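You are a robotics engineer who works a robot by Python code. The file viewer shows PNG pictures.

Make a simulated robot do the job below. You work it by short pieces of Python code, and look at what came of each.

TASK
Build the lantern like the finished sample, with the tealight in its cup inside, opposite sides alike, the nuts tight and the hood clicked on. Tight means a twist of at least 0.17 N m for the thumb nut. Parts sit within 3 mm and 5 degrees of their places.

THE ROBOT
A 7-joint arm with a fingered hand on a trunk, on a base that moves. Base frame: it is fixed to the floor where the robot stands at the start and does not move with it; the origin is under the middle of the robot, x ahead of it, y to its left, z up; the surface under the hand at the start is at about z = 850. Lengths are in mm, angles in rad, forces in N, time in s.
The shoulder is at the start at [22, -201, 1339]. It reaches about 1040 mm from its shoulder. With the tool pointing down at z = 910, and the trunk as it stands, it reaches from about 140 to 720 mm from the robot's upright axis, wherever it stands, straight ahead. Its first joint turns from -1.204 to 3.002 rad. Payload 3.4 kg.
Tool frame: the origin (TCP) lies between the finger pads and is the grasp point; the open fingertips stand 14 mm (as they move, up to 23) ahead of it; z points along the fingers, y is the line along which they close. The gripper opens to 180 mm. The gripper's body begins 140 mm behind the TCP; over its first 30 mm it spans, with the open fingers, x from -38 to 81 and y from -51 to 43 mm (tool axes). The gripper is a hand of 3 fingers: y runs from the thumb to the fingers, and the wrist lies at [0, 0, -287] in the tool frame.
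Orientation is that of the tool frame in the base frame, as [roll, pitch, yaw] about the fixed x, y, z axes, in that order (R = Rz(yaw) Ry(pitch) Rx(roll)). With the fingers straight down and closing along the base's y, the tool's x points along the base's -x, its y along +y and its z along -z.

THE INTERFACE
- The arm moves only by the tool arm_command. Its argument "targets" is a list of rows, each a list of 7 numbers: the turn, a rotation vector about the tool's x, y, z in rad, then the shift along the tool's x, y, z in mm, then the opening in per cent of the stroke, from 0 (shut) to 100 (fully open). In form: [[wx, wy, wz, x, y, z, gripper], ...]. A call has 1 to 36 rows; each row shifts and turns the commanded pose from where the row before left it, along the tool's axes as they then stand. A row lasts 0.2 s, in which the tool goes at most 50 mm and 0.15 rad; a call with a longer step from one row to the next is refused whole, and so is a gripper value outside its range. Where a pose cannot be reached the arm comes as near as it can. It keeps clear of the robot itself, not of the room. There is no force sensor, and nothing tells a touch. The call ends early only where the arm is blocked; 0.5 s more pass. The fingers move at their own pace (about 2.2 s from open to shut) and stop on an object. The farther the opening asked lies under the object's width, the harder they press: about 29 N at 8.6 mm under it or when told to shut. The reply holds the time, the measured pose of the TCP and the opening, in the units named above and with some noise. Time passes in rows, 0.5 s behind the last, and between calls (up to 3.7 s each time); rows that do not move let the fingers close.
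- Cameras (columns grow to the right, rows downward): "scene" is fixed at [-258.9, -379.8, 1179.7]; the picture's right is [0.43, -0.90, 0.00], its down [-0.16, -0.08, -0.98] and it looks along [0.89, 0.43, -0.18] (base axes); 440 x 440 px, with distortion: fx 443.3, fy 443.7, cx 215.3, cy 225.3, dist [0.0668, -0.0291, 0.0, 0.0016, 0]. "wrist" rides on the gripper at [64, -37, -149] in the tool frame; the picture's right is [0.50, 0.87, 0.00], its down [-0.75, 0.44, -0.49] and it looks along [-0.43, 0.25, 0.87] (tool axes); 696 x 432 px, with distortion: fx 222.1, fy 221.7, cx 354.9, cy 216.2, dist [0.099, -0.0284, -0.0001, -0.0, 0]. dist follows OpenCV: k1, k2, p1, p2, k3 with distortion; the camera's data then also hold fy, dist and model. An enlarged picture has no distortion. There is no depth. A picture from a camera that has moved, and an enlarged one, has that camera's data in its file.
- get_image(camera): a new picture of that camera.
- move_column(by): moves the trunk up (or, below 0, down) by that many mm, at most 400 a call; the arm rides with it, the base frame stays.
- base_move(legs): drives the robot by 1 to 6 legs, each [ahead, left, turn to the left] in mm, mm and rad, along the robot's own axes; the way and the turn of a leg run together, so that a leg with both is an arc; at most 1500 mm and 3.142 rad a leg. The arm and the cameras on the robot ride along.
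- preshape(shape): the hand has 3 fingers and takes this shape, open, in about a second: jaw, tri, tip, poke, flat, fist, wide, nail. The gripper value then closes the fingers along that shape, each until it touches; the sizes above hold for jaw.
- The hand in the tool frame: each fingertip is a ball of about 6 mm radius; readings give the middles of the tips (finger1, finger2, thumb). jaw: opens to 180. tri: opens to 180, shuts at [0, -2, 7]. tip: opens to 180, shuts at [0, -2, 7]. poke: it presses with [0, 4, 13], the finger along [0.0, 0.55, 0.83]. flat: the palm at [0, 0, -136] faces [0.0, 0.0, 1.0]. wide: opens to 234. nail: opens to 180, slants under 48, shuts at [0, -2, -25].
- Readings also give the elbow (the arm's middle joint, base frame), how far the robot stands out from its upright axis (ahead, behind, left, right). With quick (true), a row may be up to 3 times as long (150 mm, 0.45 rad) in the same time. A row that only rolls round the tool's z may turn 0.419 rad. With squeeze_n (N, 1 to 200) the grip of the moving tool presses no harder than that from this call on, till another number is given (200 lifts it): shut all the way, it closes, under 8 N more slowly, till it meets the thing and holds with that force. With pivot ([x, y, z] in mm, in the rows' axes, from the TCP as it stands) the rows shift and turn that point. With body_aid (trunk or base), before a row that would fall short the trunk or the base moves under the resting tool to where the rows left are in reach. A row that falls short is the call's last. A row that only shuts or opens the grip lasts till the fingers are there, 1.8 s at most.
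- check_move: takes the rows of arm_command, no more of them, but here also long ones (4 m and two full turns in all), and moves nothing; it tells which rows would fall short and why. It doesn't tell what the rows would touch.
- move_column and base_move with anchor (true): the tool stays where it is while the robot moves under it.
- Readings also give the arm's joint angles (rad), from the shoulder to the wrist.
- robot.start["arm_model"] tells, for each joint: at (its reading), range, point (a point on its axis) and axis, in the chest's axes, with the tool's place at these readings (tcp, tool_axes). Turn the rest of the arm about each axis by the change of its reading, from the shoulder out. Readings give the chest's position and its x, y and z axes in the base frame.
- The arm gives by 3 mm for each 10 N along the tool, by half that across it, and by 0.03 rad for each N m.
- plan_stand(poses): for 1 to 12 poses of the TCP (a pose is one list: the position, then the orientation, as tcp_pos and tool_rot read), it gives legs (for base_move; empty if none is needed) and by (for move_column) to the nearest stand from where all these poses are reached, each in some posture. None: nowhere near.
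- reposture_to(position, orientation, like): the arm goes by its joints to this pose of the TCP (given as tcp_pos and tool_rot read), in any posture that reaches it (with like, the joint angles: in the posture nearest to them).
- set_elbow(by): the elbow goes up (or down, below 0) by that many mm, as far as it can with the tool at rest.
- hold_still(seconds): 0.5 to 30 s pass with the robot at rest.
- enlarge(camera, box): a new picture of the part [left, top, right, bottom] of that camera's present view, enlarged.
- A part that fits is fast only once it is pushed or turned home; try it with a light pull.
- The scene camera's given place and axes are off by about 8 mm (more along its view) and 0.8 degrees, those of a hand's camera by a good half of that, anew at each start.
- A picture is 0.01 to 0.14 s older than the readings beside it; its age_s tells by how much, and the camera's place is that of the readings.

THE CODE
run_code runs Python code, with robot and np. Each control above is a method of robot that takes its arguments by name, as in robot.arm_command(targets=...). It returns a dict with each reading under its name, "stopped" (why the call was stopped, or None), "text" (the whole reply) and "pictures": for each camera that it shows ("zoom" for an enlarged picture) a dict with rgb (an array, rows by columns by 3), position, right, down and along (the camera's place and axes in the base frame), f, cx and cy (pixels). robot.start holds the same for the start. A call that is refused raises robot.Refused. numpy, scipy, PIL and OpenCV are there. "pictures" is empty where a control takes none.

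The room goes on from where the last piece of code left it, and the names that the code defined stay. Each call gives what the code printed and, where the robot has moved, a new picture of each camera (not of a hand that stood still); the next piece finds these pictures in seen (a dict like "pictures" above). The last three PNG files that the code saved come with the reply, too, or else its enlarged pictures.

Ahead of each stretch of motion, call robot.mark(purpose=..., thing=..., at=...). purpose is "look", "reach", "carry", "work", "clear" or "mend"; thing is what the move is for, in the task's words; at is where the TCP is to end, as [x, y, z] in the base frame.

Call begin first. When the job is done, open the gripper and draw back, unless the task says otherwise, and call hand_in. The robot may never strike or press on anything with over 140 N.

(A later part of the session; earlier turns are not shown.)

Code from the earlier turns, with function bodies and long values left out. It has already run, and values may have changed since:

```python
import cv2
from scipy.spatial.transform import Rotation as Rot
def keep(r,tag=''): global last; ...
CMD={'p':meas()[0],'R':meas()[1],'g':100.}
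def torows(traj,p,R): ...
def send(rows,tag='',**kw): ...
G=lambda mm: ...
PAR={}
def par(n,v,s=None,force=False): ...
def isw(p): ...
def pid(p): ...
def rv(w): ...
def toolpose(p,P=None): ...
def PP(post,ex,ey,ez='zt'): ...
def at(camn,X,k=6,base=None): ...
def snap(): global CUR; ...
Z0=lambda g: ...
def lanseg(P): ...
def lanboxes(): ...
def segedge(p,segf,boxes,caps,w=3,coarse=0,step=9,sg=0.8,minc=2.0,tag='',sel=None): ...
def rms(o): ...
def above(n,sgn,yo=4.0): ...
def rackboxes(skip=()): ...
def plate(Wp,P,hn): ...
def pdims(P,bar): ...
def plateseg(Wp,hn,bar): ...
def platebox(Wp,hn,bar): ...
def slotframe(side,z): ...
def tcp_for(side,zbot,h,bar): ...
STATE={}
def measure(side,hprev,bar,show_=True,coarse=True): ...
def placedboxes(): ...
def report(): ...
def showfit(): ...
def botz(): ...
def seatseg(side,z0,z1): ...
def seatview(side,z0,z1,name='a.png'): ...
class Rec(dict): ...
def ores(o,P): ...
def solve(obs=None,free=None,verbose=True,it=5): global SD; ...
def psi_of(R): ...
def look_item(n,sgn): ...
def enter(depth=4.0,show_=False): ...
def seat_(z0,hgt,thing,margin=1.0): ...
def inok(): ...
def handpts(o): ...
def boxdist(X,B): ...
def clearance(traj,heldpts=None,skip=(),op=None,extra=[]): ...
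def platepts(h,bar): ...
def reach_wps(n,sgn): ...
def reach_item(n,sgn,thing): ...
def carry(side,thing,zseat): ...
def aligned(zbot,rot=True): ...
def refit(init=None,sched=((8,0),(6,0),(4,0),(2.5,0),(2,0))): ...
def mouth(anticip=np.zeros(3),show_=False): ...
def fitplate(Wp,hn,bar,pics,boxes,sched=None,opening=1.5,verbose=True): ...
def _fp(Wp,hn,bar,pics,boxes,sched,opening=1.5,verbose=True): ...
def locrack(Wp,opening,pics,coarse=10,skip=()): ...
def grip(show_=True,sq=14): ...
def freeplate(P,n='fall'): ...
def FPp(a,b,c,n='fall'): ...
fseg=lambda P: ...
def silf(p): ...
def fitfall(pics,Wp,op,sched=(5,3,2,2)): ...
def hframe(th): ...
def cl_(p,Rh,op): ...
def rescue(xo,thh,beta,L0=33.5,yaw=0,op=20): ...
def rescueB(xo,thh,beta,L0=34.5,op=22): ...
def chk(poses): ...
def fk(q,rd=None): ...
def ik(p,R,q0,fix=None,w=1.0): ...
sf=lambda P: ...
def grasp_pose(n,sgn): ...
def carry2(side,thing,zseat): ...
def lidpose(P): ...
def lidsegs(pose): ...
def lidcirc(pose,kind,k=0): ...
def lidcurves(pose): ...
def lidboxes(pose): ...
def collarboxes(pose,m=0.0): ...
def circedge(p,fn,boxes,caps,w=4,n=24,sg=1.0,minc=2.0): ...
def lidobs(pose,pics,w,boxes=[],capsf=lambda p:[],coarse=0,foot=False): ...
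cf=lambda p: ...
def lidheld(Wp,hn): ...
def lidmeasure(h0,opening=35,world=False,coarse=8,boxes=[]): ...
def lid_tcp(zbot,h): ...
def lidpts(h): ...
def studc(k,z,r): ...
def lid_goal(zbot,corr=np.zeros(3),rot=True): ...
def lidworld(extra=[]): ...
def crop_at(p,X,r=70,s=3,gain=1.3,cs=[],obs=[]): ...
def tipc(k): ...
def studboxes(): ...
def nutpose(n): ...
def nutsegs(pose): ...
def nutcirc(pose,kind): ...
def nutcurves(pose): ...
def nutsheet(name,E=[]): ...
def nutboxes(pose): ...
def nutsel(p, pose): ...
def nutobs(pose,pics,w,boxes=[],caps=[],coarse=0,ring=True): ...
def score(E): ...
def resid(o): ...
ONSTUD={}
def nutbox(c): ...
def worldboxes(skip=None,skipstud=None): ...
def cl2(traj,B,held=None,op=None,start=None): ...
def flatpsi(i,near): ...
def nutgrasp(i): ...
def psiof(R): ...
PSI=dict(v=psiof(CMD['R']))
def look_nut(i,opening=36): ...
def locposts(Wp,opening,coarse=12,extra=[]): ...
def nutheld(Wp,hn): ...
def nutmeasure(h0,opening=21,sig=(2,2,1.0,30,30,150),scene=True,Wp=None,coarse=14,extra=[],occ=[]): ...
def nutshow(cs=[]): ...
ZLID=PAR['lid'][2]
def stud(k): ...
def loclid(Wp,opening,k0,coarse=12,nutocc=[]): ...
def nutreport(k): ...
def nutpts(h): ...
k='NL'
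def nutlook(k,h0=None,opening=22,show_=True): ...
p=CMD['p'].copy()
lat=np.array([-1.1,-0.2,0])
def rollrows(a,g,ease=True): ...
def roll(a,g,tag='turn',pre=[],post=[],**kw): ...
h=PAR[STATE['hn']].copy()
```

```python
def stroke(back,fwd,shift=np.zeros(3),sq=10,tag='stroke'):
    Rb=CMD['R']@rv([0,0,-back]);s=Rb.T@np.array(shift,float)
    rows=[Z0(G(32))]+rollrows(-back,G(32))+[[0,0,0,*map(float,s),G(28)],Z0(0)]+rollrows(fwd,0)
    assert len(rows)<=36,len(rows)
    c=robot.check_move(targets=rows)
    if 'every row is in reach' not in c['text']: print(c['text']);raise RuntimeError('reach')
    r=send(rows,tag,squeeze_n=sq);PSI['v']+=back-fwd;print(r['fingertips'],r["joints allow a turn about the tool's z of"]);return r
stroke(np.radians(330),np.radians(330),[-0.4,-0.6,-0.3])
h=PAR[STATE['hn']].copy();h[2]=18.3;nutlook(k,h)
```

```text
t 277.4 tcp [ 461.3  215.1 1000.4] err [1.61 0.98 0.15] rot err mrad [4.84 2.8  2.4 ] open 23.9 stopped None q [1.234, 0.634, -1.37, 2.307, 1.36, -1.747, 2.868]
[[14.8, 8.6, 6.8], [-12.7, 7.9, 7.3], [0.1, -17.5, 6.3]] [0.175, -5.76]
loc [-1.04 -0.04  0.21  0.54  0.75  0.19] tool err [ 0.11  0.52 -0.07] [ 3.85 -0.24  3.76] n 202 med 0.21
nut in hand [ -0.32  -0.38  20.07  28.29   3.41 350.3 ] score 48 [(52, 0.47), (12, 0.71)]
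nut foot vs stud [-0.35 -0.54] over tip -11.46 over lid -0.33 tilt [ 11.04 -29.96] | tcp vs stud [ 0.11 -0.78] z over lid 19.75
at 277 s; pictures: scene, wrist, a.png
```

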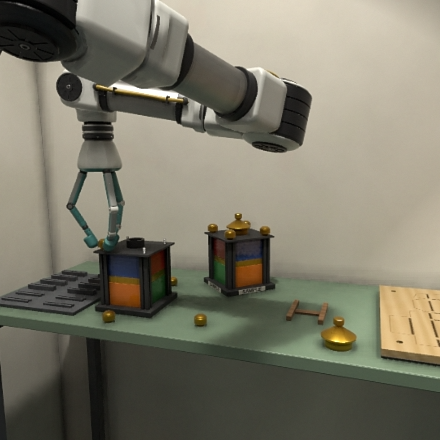

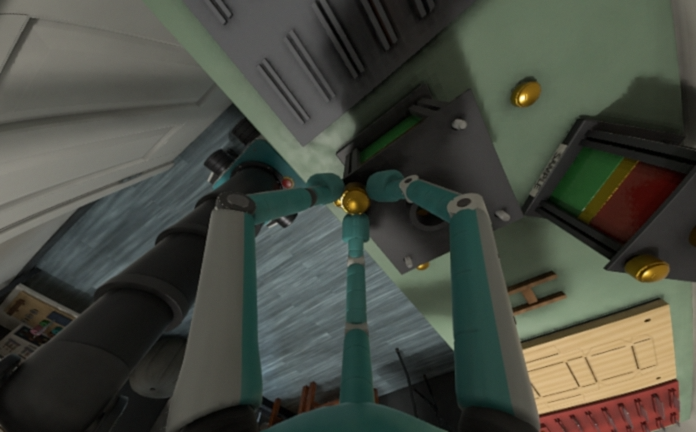

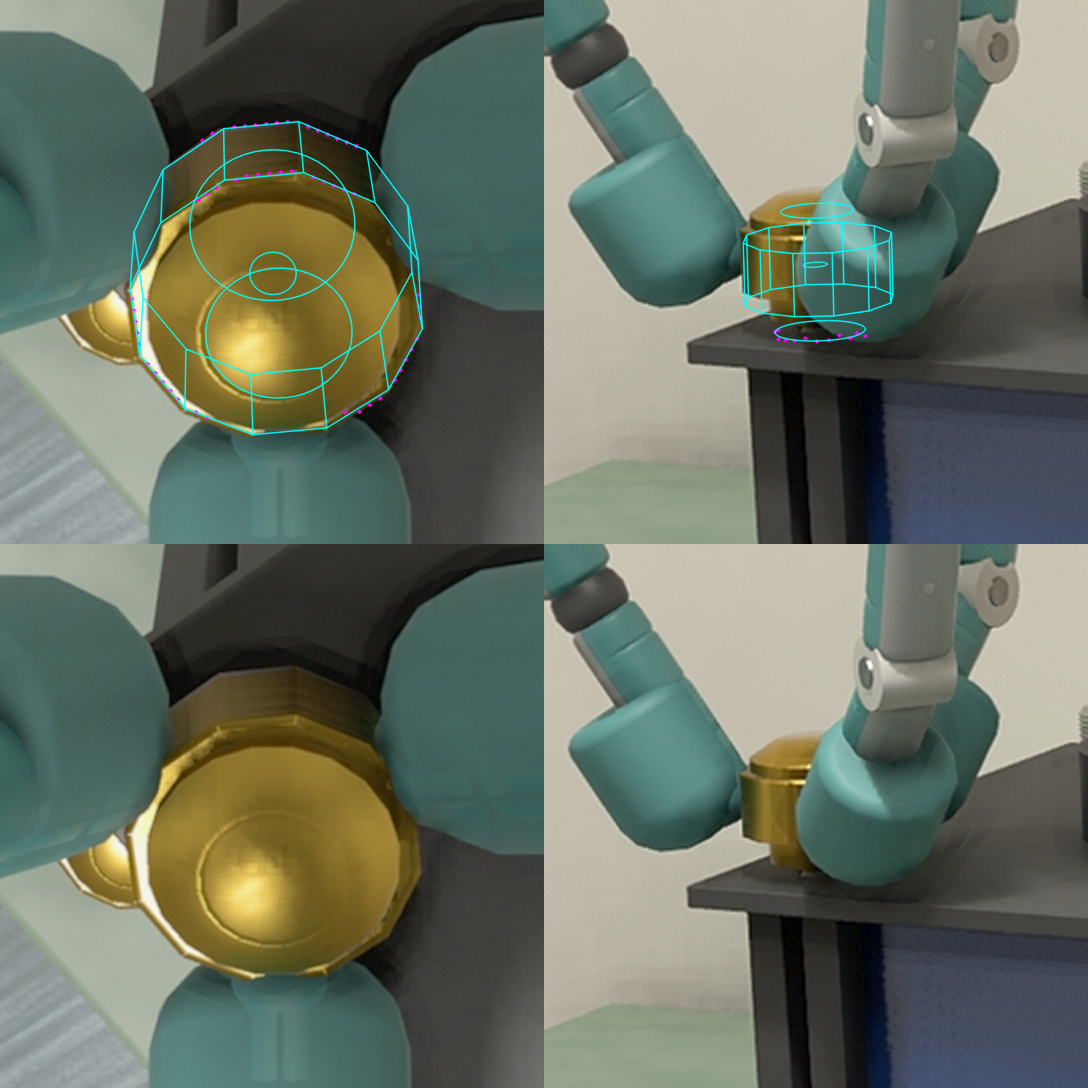

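```python
def masks(p):
    if '_teal' not in p:
        im=cv2.GaussianBlur(p['rgb'],(0,0),1.0).astype(float);R_,G_,B_=im[...,0],im[...,1],im[...,2]
        teal=(G_>1.25*R_+2)&(B_>1.15*R_+2);brass=(R_>1.45*B_+4)&(G_>1.2*B_+2)&(R_>0.95*G_)
        p['_teal']=cv2.dilate(teal.astype(np.uint8),np.ones((7,7),np.uint8))>0;p['_brass']=cv2.dilate(brass.astype(np.uint8),np.ones((7,7),np.uint8))>0
    return p['_teal'],p['_brass']
def keepbrass(o):
    p,f,uv,sg,tag=o;t,b=masks(p);ij=np.round(uv).astype(int);ok=~t[ij[:,1],ij[:,0]]&b[ij[:,1],ij[:,0]]
    if ok.sum()<3: return None
    return (p,lambda P:f(P)[np.r_[ok,ok]],uv[ok],sg[ok] if np.ndim(sg) else sg,tag)
def nutobs2(pose,pics,w,boxes=[],coarse=0):
    E=[]
    for p in pics:
        e=segedge(p,nutsegs(pose),nutboxes(pose)+boxes,[],w,coarse,sg=1.0,step=6,sel=nutsel(p,pose))
        if e: E.append(keepbrass(e))
    return [e for e in E if e]
def onstud(k,z0,th0=None,opening=22,show_=True,Wp=None,dzs=(0,-0.8,0.8)):
    Wp=Wp or snap();EL=loclid(Wp,opening,k);n='ns_'+k;pose=nutpose(n);X=stud(k)+[0,0,ZLID+z0]
    wa=at('wrist',X+[0,0,12],6);sa=at('scene',X+[0,0,8],6);pt,Rt=toolpose(Wp);ps=psiof(Rt)*1000;pp=PAR[pid(Wp)].copy();best=None
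    OC=collarboxes(lidpose,1)+sum([nutbox(stud(j)+[0,0,z]) for j,z in ONSTUD.items() if j!=k],[])
    for th in ([th0] if th0 is not None else np.arange(0,523,130)):
      for dz in dzs:
        par(n,np.r_[X+[0,0,dz],0,0,ps+th],[0.12,0.12,1.5,0.1,0.1,200],force=True);PAR[pid(Wp)]=pp.copy()
        for w in(5,4,3,2):
            E=nutobs2(pose,[wa,sa],w,OC);solve(E+EL,[n,pid(Wp)],False)
        s=sum(score([e])*(1 if isw(e[0]) else 2) for e in E)
        if best is None or s>best[0]: best=(s,PAR[n].copy(),PAR[pid(Wp)].copy(),E)
    PAR[n],PAR[pid(Wp)],E=best[1:];pt,Rt=toolpose(Wp);rel=(PAR[n][5]-psiof(Rt)*1000)%523.6
    twist=Rot.from_matrix(Rt@CMD['R'].T).as_rotvec()[2]*1000
    print('nut',k,'over lid %.2f'%(PAR[n][2]-ZLID),'off',(PAR[n][:2]-stud(k)[:2]),'angle in hand %.0f world %.0f'%(rel,PAR[n][5]%523.6),'| tcp vs stud',(pt-stud(k))[:2],'tcp over foot %.2f'%(pt[2]-PAR[n][2]),'twist %.1f'%twist,'score %.0f'%best[0],[rms(e) for e in E])
    STATE.update(W=Wp,pose=pose,EW=E,pics=[wa,sa],rel=rel,gap=PAR[n][2]-ZLID,off=(pt-stud(k))[:2],hz=pt[2]-PAR[n][2],twist=twist)
    if show_: nutshow()
onstud(k,2.3,340)
```

```text
loc [-1.04 -0.05  0.22  0.92  0.95  0.44] tool err [ 0.11  0.52 -0.05] [ 4.23 -0.04  4.01] n 207 med 0.2
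nut NL over lid 2.23 off [0.09 0.08] angle in hand 375 world 379 | tcp vs stud [ 0.09 -0.8 ] tcp over foot 17.57 twist 4.3 score 71 [(68, 0.23), (7, 0.2)]
at 277 s; pictures: a.png
```

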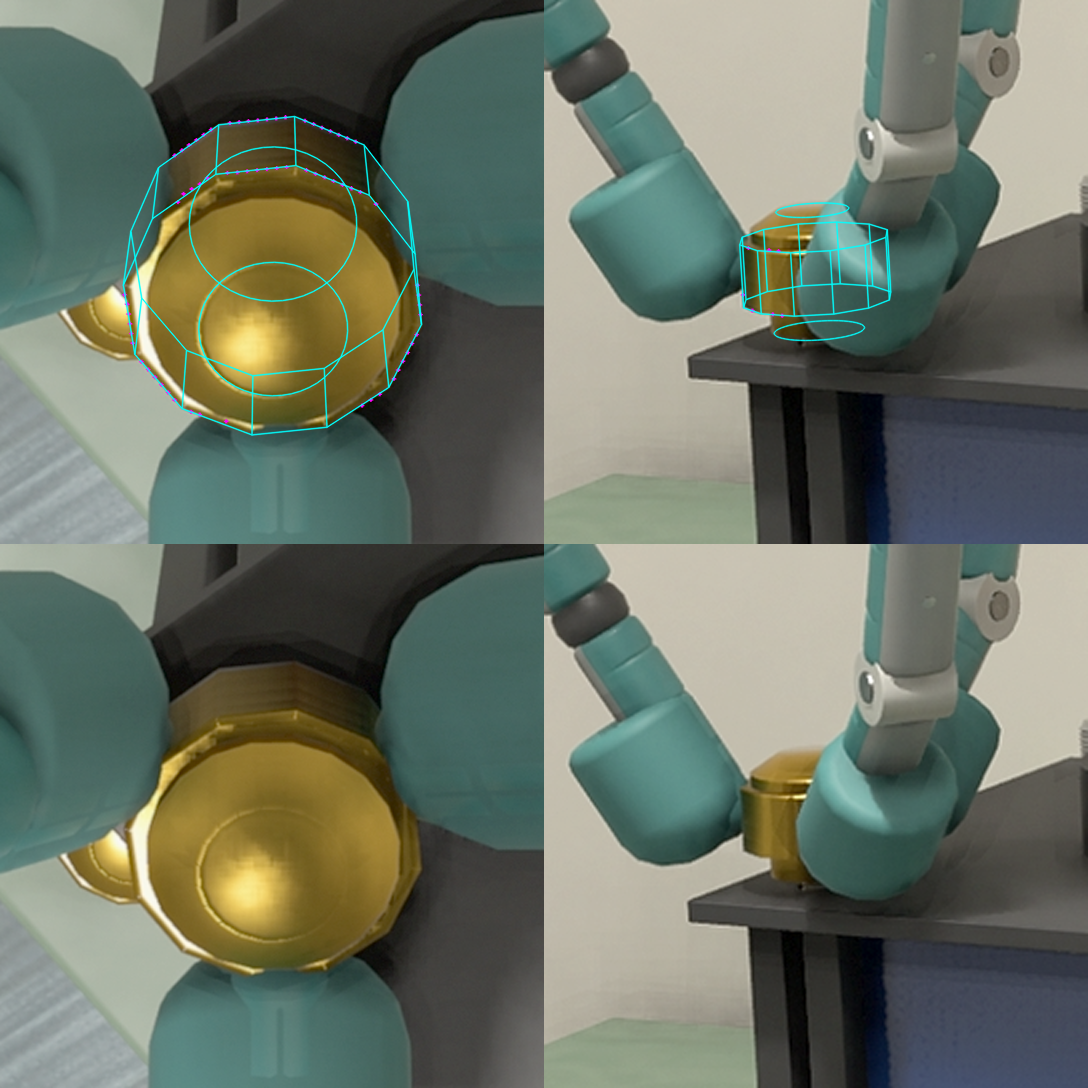

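```python
def backangle(n): return n*np.pi/6+(STATE['rel']-262+20)/1000
b=backangle(10);stroke(b,np.radians(305),[0,0.3,-0.5])
onstud(k,1.35,300)
```

```text
t 285.6 tcp [ 460.1  215.7 1001.8] err [0.41 1.28 2.05] rot err mrad [ 2.72  0.55 -2.02] open 20.1 stopped None q [1.229, 0.63, -1.37, 2.304, 1.353, -1.752, 2.827]
[[12.3, 8.7, 6.7], [-12.7, 9.0, 6.9], [0.2, -17.3, 7.4]] [0.175, -5.76]
loc [-0.29  0.82 -0.21  0.26 -0.15 -0.5 ] tool err [0.95 0.73 0.6 ] [ 3.6  -1.45 -3.24] n 210 med 0.18
nut NL over lid 1.47 off [0.06 0.07] angle in hand 353 world 395 | tcp vs stud [ 0.94 -0.29] tcp over foot 18.47 twist -3.0 score 73 [(69, 0.2), (9, 0.25)]
at 286 s; pictures: scene, wrist, a.png
```

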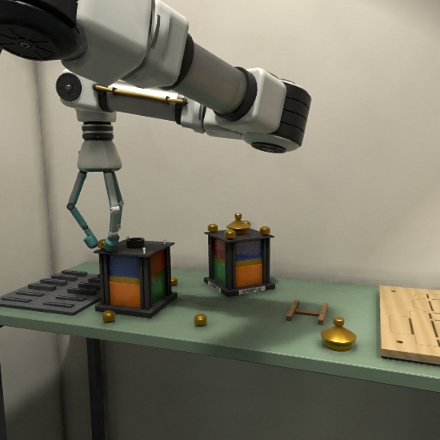

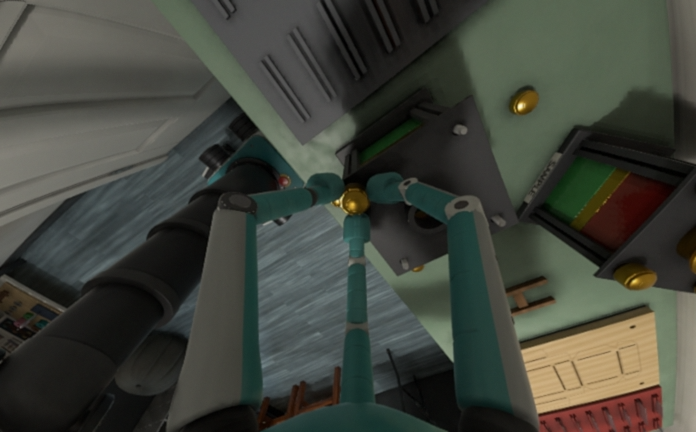

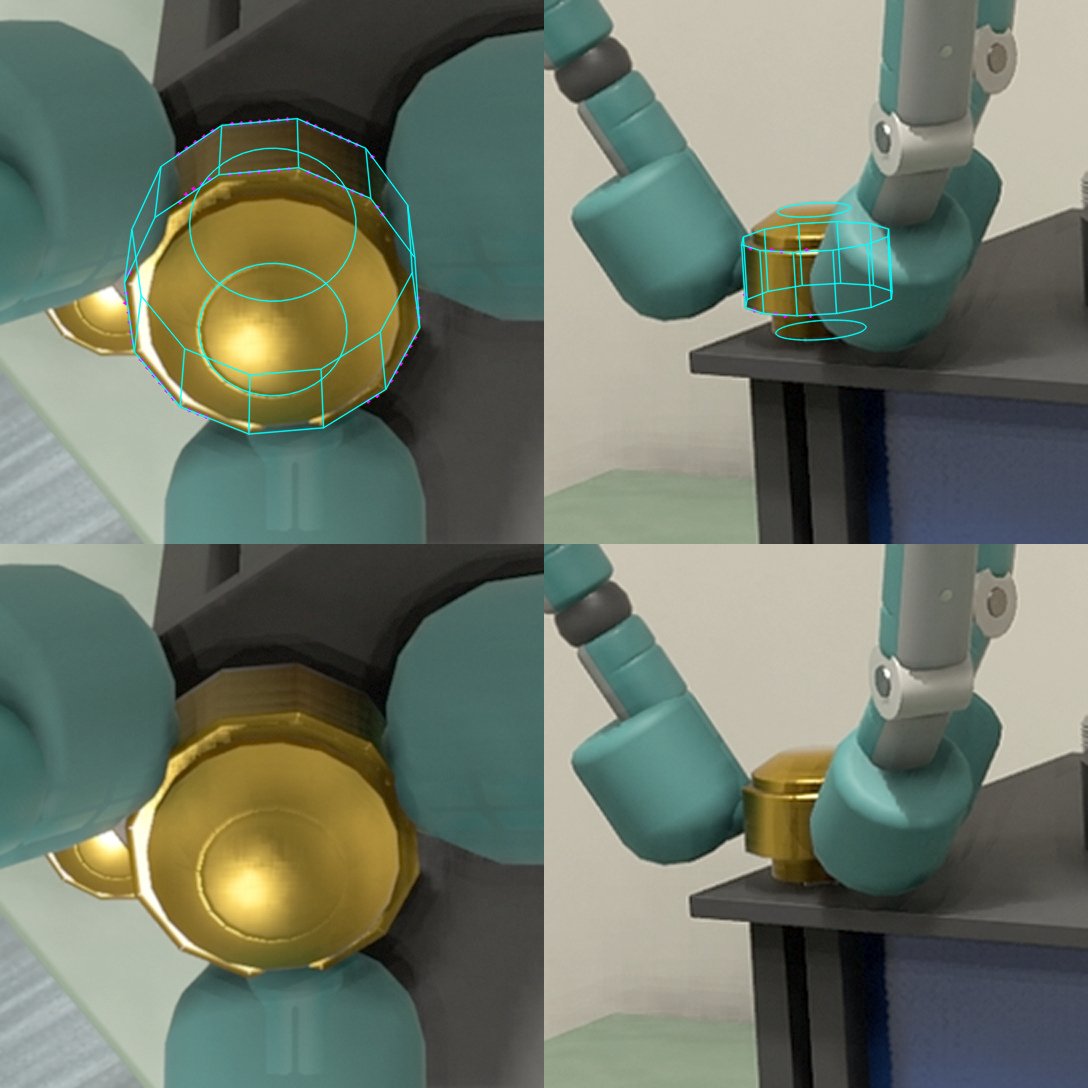

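```python
b=backangle(10);stroke(b,np.radians(311),[-0.3,0.1,-0.9])
onstud(k,0.6,330)
```

```text
t 294.6 tcp [459.8 214.8 999. ] err [0.41 0.28 0.15] rot err mrad [-2.29 -1.21 -0.58] open 25.7 stopped None q [1.227, 0.627, -1.37, 2.306, 1.349, -1.756, 2.909]
[[15.3, 9.4, 7.2], [-14.3, 7.3, 6.1], [-0.3, -17.2, 5.9]] [0.175, -5.934]
loc [-1.18  0.13  0.71  0.1   0.94  0.2 ] tool err [0.31 0.31 0.69] [ 0.37 -3.68  0.48] n 194 med 0.2
nut NL over lid 0.59 off [0.08 0.08] angle in hand 260 world 224 | tcp vs stud [-0.   -0.61] tcp over foot 18.55 twist 0.7 score 69 [(74, 0.27), (4, 0.25)]
at 295 s; pictures: scene, wrist, a.png
```

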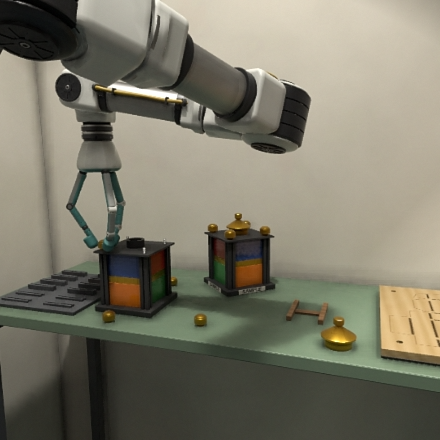

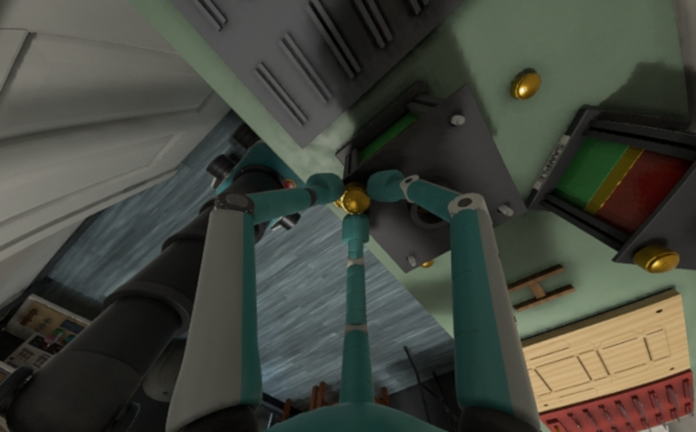

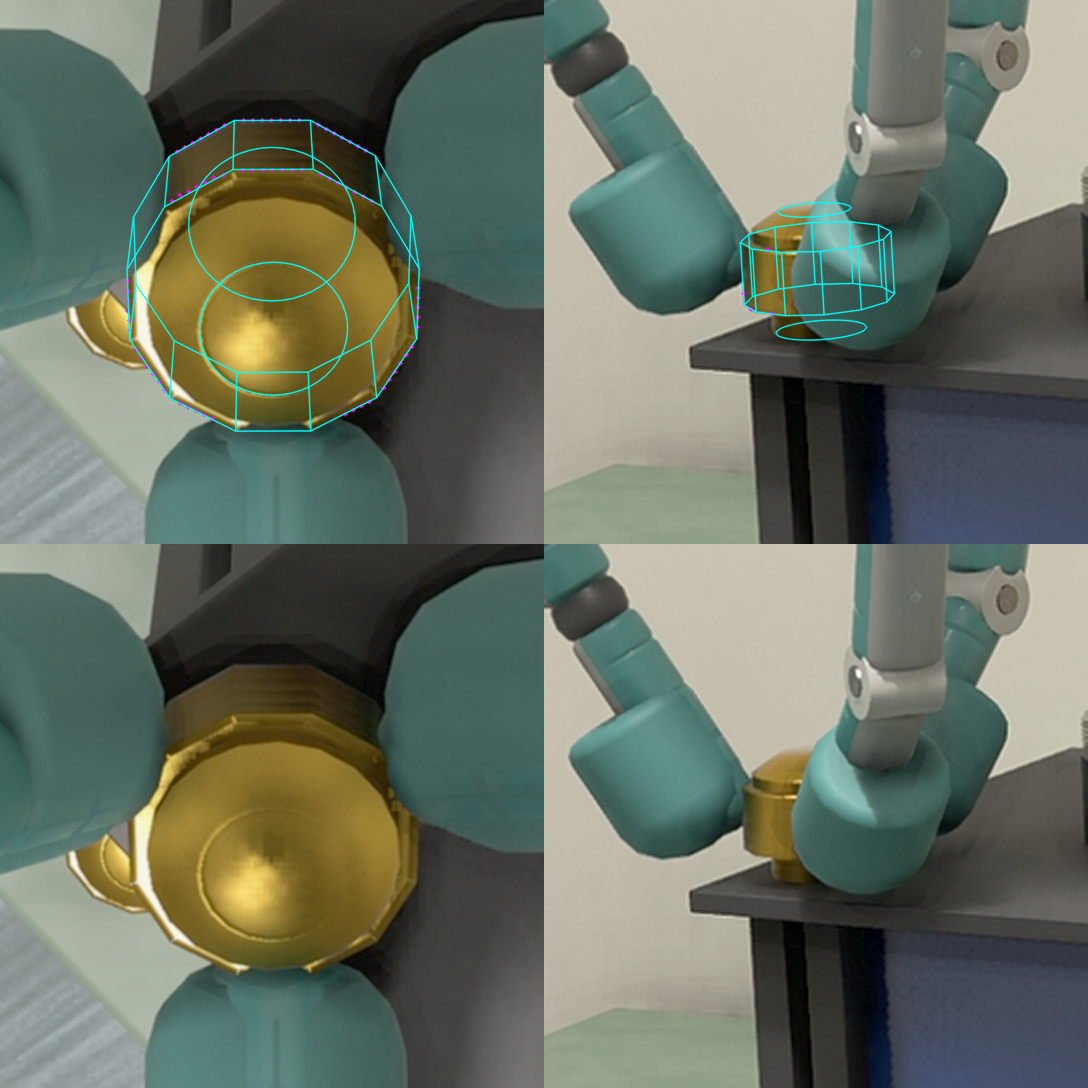

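```python
b=backangle(11);stroke(b,np.radians(170),[0.0,0.3,-0.7],sq=16)
onstud(k,0.1,280)
```

```text
t 301.8 tcp [459.6 215.5 999.1] err [0.21 0.68 0.95] rot err mrad [ 0.28  2.07 -1.63] open 23.7 stopped None q [1.365, 0.648, -1.504, 2.307, 1.403, -1.641, 0.119]
[[13.5, 9.5, 6.8], [-13.9, 7.2, 6.4], [0.0, -16.4, 7.0]] [2.967, -3.142]
loc [-0.28  0.49  0.82 -0.45  0.18  0.65] tool err [0.5  0.56 0.69] [-0.44  3.72 -2.08] n 188 med 0.25
nut NL over lid 0.20 off [-0.04 -0.04] angle in hand 271 world 425 | tcp vs stud [ 0.21 -0.04] tcp over foot 18.18 twist -2.1 score 59 [(68, 0.31), (12, 0.7)]
at 302 s; pictures: scene, wrist, a.png
```

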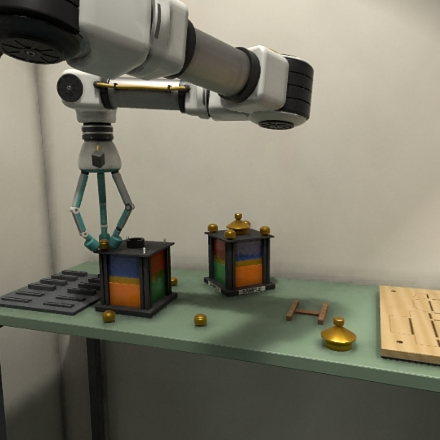

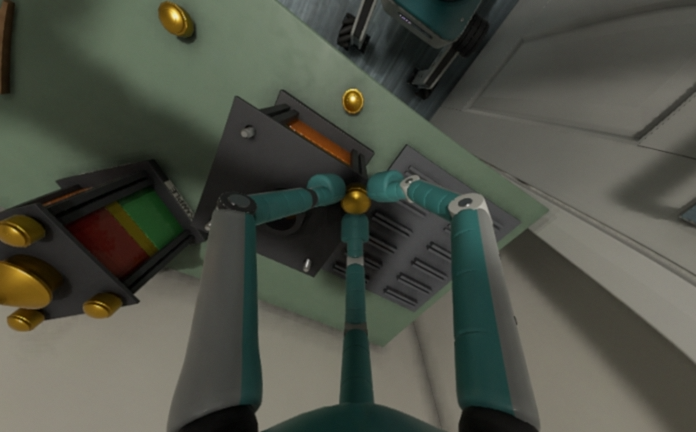

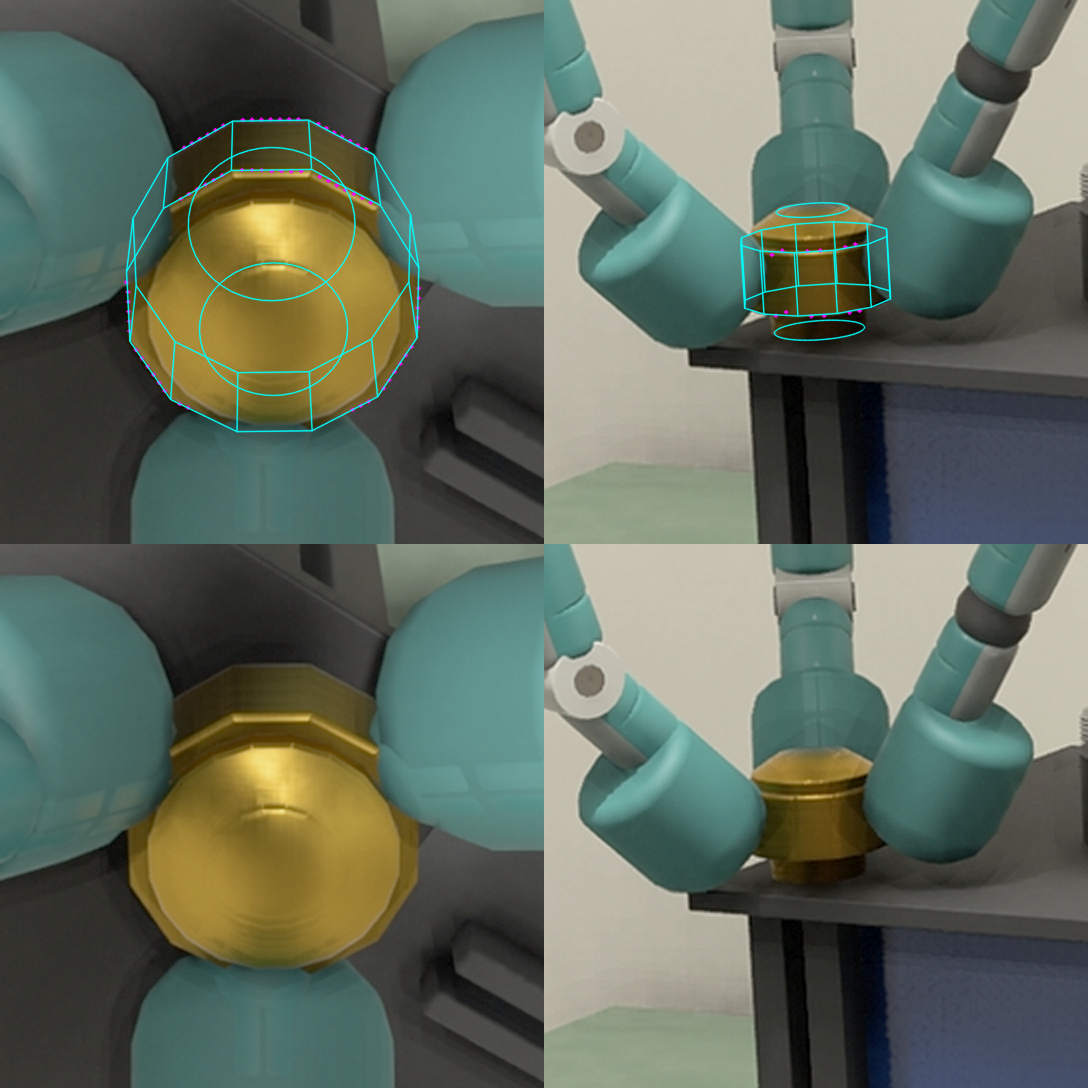

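```python
def lanmoved():
    l0=PAR['lan'].copy();par('lan',l0,[2,2,40],force=True)
    SP=[at('scene',PP(j,'0','0','zb+45')(PAR),5) for j in('NL','NR','FR')];BX=lanboxes()+placedboxes()+lidboxes(lidpose)
    for w,c in((3,8),(3,0),(2,0)):
        E=[e for e in[segedge(p,lanseg,BX,[],w,c,sg=1.5) for p in SP] if e];solve(E,['lan'],False)
    d=PAR['lan']-l0;PAR['lan']=l0;print('lantern moved',d,[rms(e) for e in E]);return d
for it in range(4):
    rel0=STATE['rel'];roll(np.radians(22),0,'snug')
    onstud(k,0.05,None,show_=False,dzs=(0,));lag=(STATE['rel']-rel0+60)%523.6-60;print('>>> lag',round(lag))
    d=lanmoved()
    if lag>45 or abs(d[2])>4: break
nutshow()
```

```text
t 302.7 tcp [459.6 215.3 999.1] err [0.21 0.48 0.95] rot err mrad [ 0.62  0.88 -3.84] open 23.7 stopped None q [1.353, 0.648, -1.496, 2.307, 1.395, -1.648, 0.504]
[[15.3, 8.3, 6.2], [-12.8, 7.0, 6.1], [0.0, -16.4, 7.0]] [2.618, -3.491]
loc [ 0.72 -1.04  0.88 -1.2   0.41 -0.01] tool err [0.67 0.51 0.7 ] [ 1.91  5.01 -2.53] n 311 med 0.25
nut NL over lid 0.15 off [0.01 0.05] angle in hand 282 world 52 | tcp vs stud [ 0.38 -0.12] tcp over foot 18.18 twist -2.2 score 61 [(67, 0.46), (9, 0.32)]
>>> lag 11
lantern moved [-0.15 -0.04  0.55] [(143, 0.14), (223, 0.15), (174, 0.16)]
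t 303.5 tcp [459.5 215.2 999. ] err [0.11 0.38 0.85] rot err mrad [ 2.12 -1.49 -0.87] open 23.7 stopped None q [1.332, 0.644, -1.473, 2.306, 1.389, -1.665, 0.88]
[[15.3, 8.3, 6.2], [-13.0, 8.4, 5.8], [0.0, -16.4, 7.0]] [2.094, -3.84]
loc [-0.75  0.7  -1.2   0.06  1.7  -0.33] tool err [0.81 0.41 0.36] [2.16 2.94 2.3 ] n 368 med 0.23
nut NL over lid 0.12 off [-0. -0.] angle in hand 336 world 250 | tcp vs stud [ 0.53 -0.19] tcp over foot 17.90 twist 2.3 score 53 [(66, 0.32), (4, 0.45)]
>>> lag 54
lantern moved [-0.14 -0.02  0.71] [(143, 0.15), (210, 0.16), (160, 0.15)]
at 304 s; pictures: scene, wrist, a.png
```

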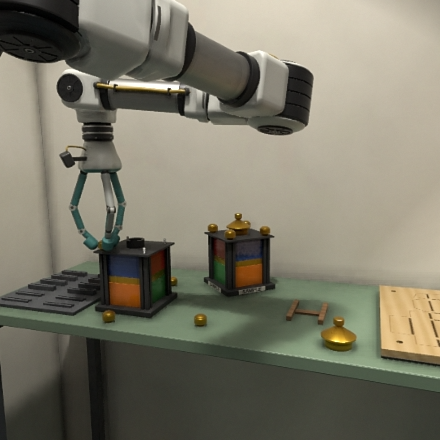

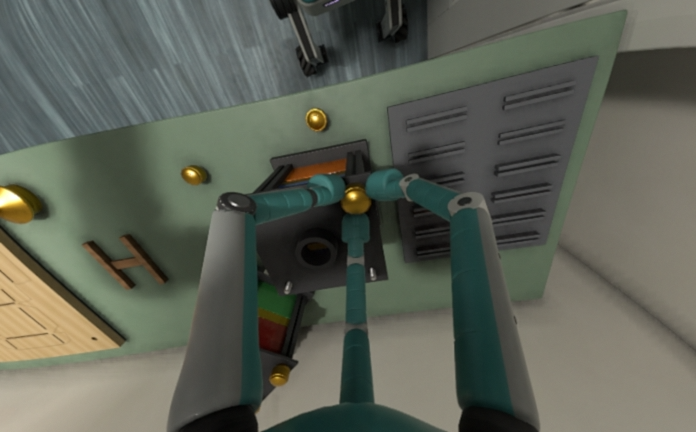

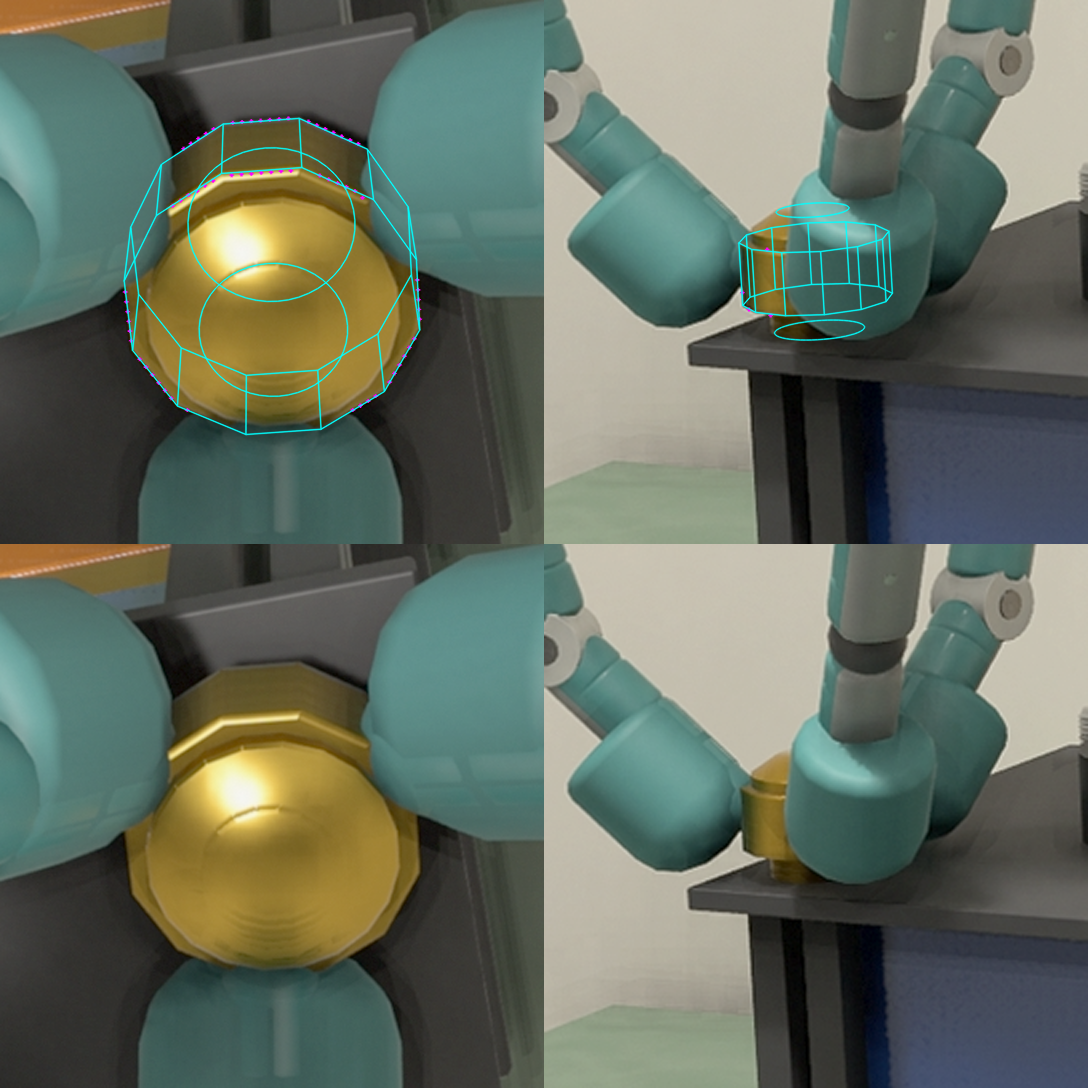

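```python
def snug(deg,show_=True,**kw):
    rel0=STATE['rel'];roll(np.radians(deg),0,'snug',**kw)
    onstud(k,0.05,None,show_=show_,dzs=(0,));lag=(STATE['rel']-rel0+60)%523.6-60;print('>>> lag',round(lag),'of',round(np.radians(deg)*1000))
    d=lanmoved();return lag,d
snug(14)
```

```text
t 304.4 tcp [459.1 215.4 999.2] err [-0.29  0.58  1.05] rot err mrad [ 1.8  -0.54  3.48] open 23.6 stopped None q [1.318, 0.642, -1.459, 2.307, 1.384, -1.677, 1.121]
[[13.6, 7.5, 6.1], [-14.3, 7.0, 7.1], [0.0, -16.4, 7.0]] [1.92, -4.014]
loc [-0.44 -0.48  0.11  0.58  0.46 -1.1 ] tool err [0.44 0.72 0.61] [4.31 3.08 5.36] n 344 med 0.18
nut NL over lid 0.09 off [0.   0.02] angle in hand 307 world 504 | tcp vs stud [0.14 0.1 ] tcp over foot 18.19 twist 5.5 score 42 [(66, 0.37)]
>>> lag -28 of 244
lantern moved [-0.18 -0.05  0.63] [(144, 0.15), (223, 0.15), (174, 0.15)]
at 304 s; pictures: scene, wrist, a.png
```

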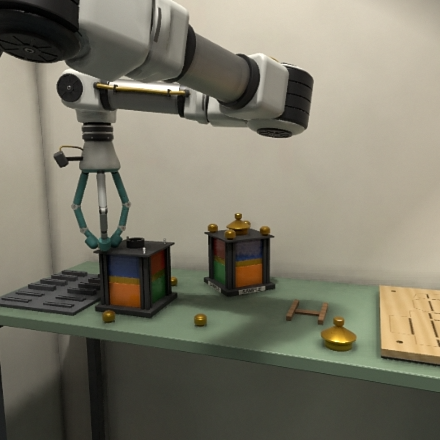

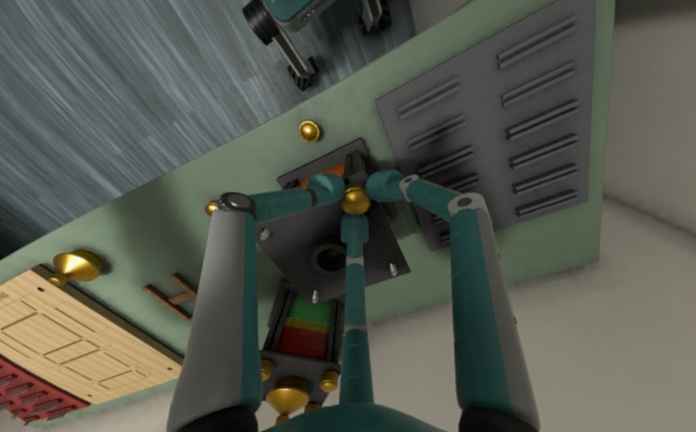

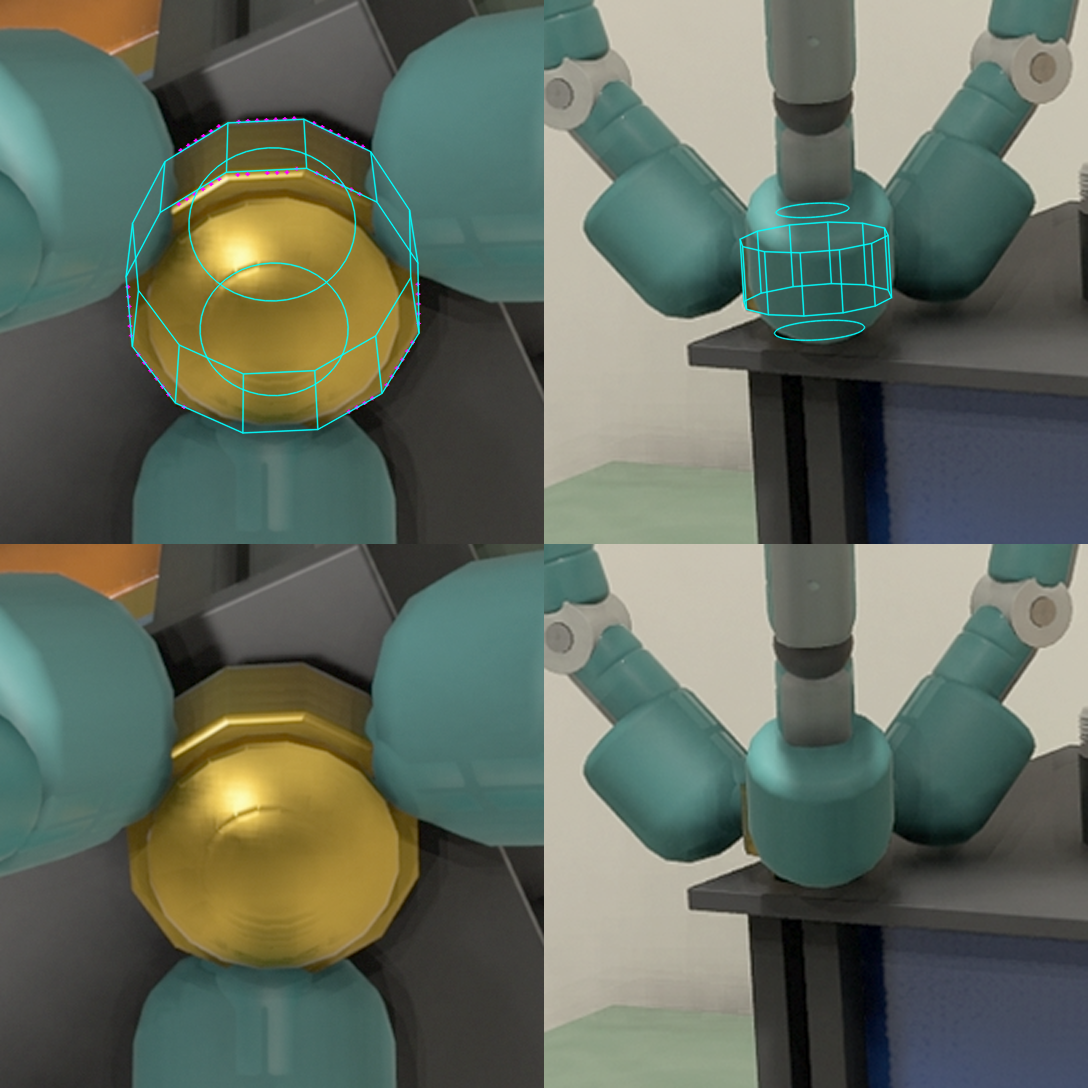

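```python
for it in range(3):
    lag,d=snug(22,show_=False)
    if lag>90 or abs(d[2])>4: break
nutshow()
```

```text
t 305.2 tcp [459.2 215.3 999.1] err [-0.19  0.48  0.95] rot err mrad [3.97 0.74 2.45] open 23.6 stopped None q [1.293, 0.641, -1.435, 2.306, 1.375, -1.696, 1.503]
[[13.6, 7.5, 6.1], [-14.3, 7.0, 7.1], [0.0, -16.4, 7.0]] [1.571, -4.538]
loc [-0.1   0.24  0.8  -0.61  0.27  0.5 ] tool err [0.71 0.69 0.4 ] [3.93 1.35 3.38] n 302 med 0.25
nut NL over lid -0.18 off [0.02 0.1 ] angle in hand 314 world 124 | tcp vs stud [0.4  0.06] tcp over foot 18.29 twist 3.8 score 60 [(65, 0.19), (4, 0.39)]
>>> lag 6 of 384
lantern moved [-0.14 -0.02  0.73] [(143, 0.17), (211, 0.15), (161, 0.16)]
t 306.0 tcp [460.5 216.4 999.3] err [1.11 1.58 1.15] rot err mrad [4.08 1.38 2.42] open 23.6 stopped None q [1.285, 0.639, -1.426, 2.306, 1.372, -1.703, 1.883]
[[14.8, 6.6, 6.6], [-14.3, 7.0, 7.1], [0.0, -16.4, 7.0]] [1.222, -4.887]
loc [-0.19  0.04  0.74 -0.05  1.73  0.24] tool err [0.63 0.33 0.42] [6.22 1.22 4.17] n 358 med 0.25
nut NL over lid -0.07 off [0.04 0.06] angle in hand 339 world 290 | tcp vs stud [ 0.3  -0.28] tcp over foot 18.25 twist 4.4 score 57 [(60, 0.28), (8, 0.43)]
>>> lag 26 of 384
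lantern moved [-0.14 -0.01  0.73] [(144, 0.15), (211, 0.16), (161, 0.16)]
t 306.8 tcp [458.9 215.5 998.2] err [-0.49  0.68  0.05] rot err mrad [3.75 3.32 4.4 ] open 23.6 stopped None q [1.258, 0.635, -1.401, 2.306, 1.365, -1.724, 2.26]
[[15.7, 6.2, 6.2], [-12.1, 7.5, 4.8], [0.0, -16.4, 7.0]] [0.698, -5.236]
loc [-0.45 -0.23  0.45  0.29  0.14  0.81] tool err [ 0.55 -0.31  0.24] [3.91 2.69 4.77] n 277 med 0.18
nut NL over lid -0.16 off [0.16 0.1 ] angle in hand 434 world 3 | tcp vs stud [ 0.13 -0.93] tcp over foot 18.23 twist 6.1 score 76 [(65, 0.18), (12, 0.49)]
>>> lag 95 of 384
lantern moved [-0.14 -0.02  0.7 ] [(142, 0.17), (210, 0.17), (159, 0.17)]
at 307 s; pictures: scene, wrist, a.png
```

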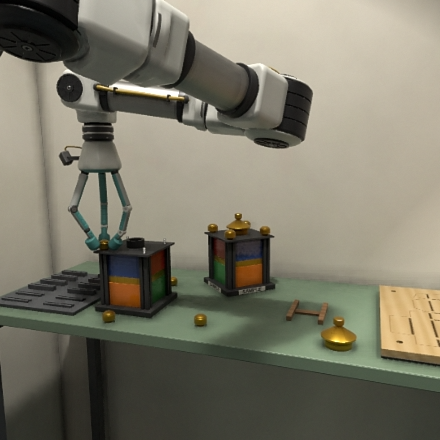

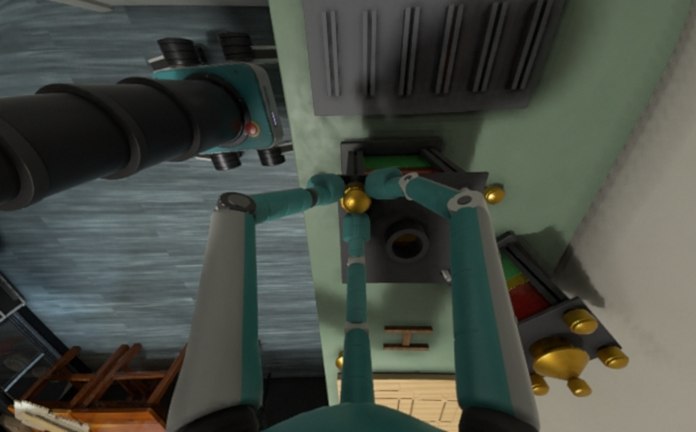

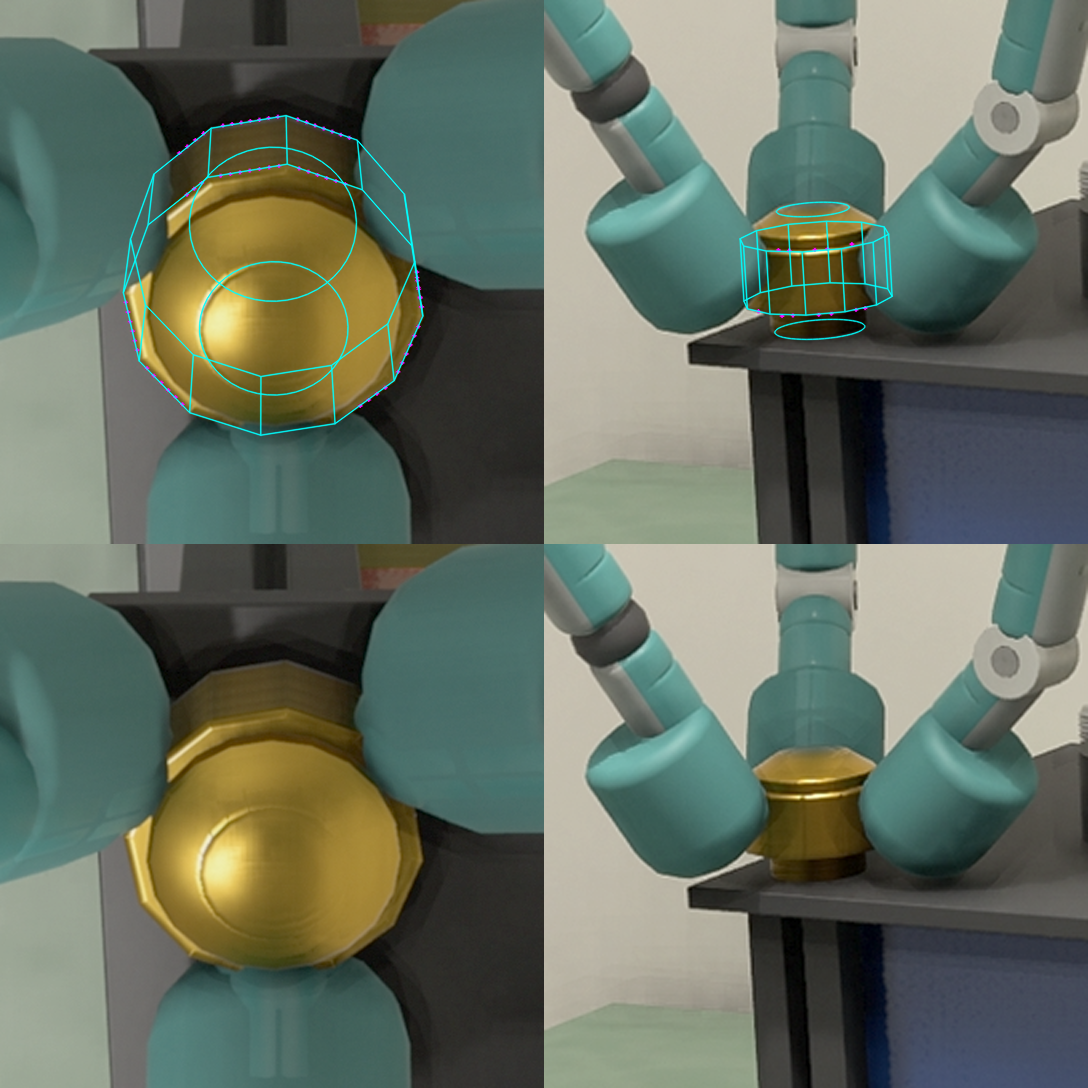

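```python
snug(18)
```

```text
t 307.6 tcp [458.4 215.3 998.2] err [-0.99  0.48  0.05] rot err mrad [ 1.14 -0.25  1.55] open 23.7 stopped None q [1.237, 0.63, -1.381, 2.306, 1.356, -1.745, 2.578]
[[15.7, 6.2, 6.2], [-12.1, 7.5, 4.8], [0.0, -16.4, 7.0]] [0.524, -5.585]
loc [-0.6  -0.1   0.38 -0.74  0.56 -0.03] tool err [-0.1  -0.64  0.25] [ 1.51 -1.62  4.29] n 279 med 0.25
nut NL over lid -0.18 off [0.1 0.1] angle in hand 495 world 272 | tcp vs stud [-0.44 -1.27] tcp over foot 18.19 twist 4.8 score 61 [(64, 0.26), (7, 0.36)]
>>> lag 61 of 314
lantern moved [-0.13 -0.    0.66] [(142, 0.16), (211, 0.17), (159, 0.18)]
at 308 s; pictures: scene, wrist, a.png
```

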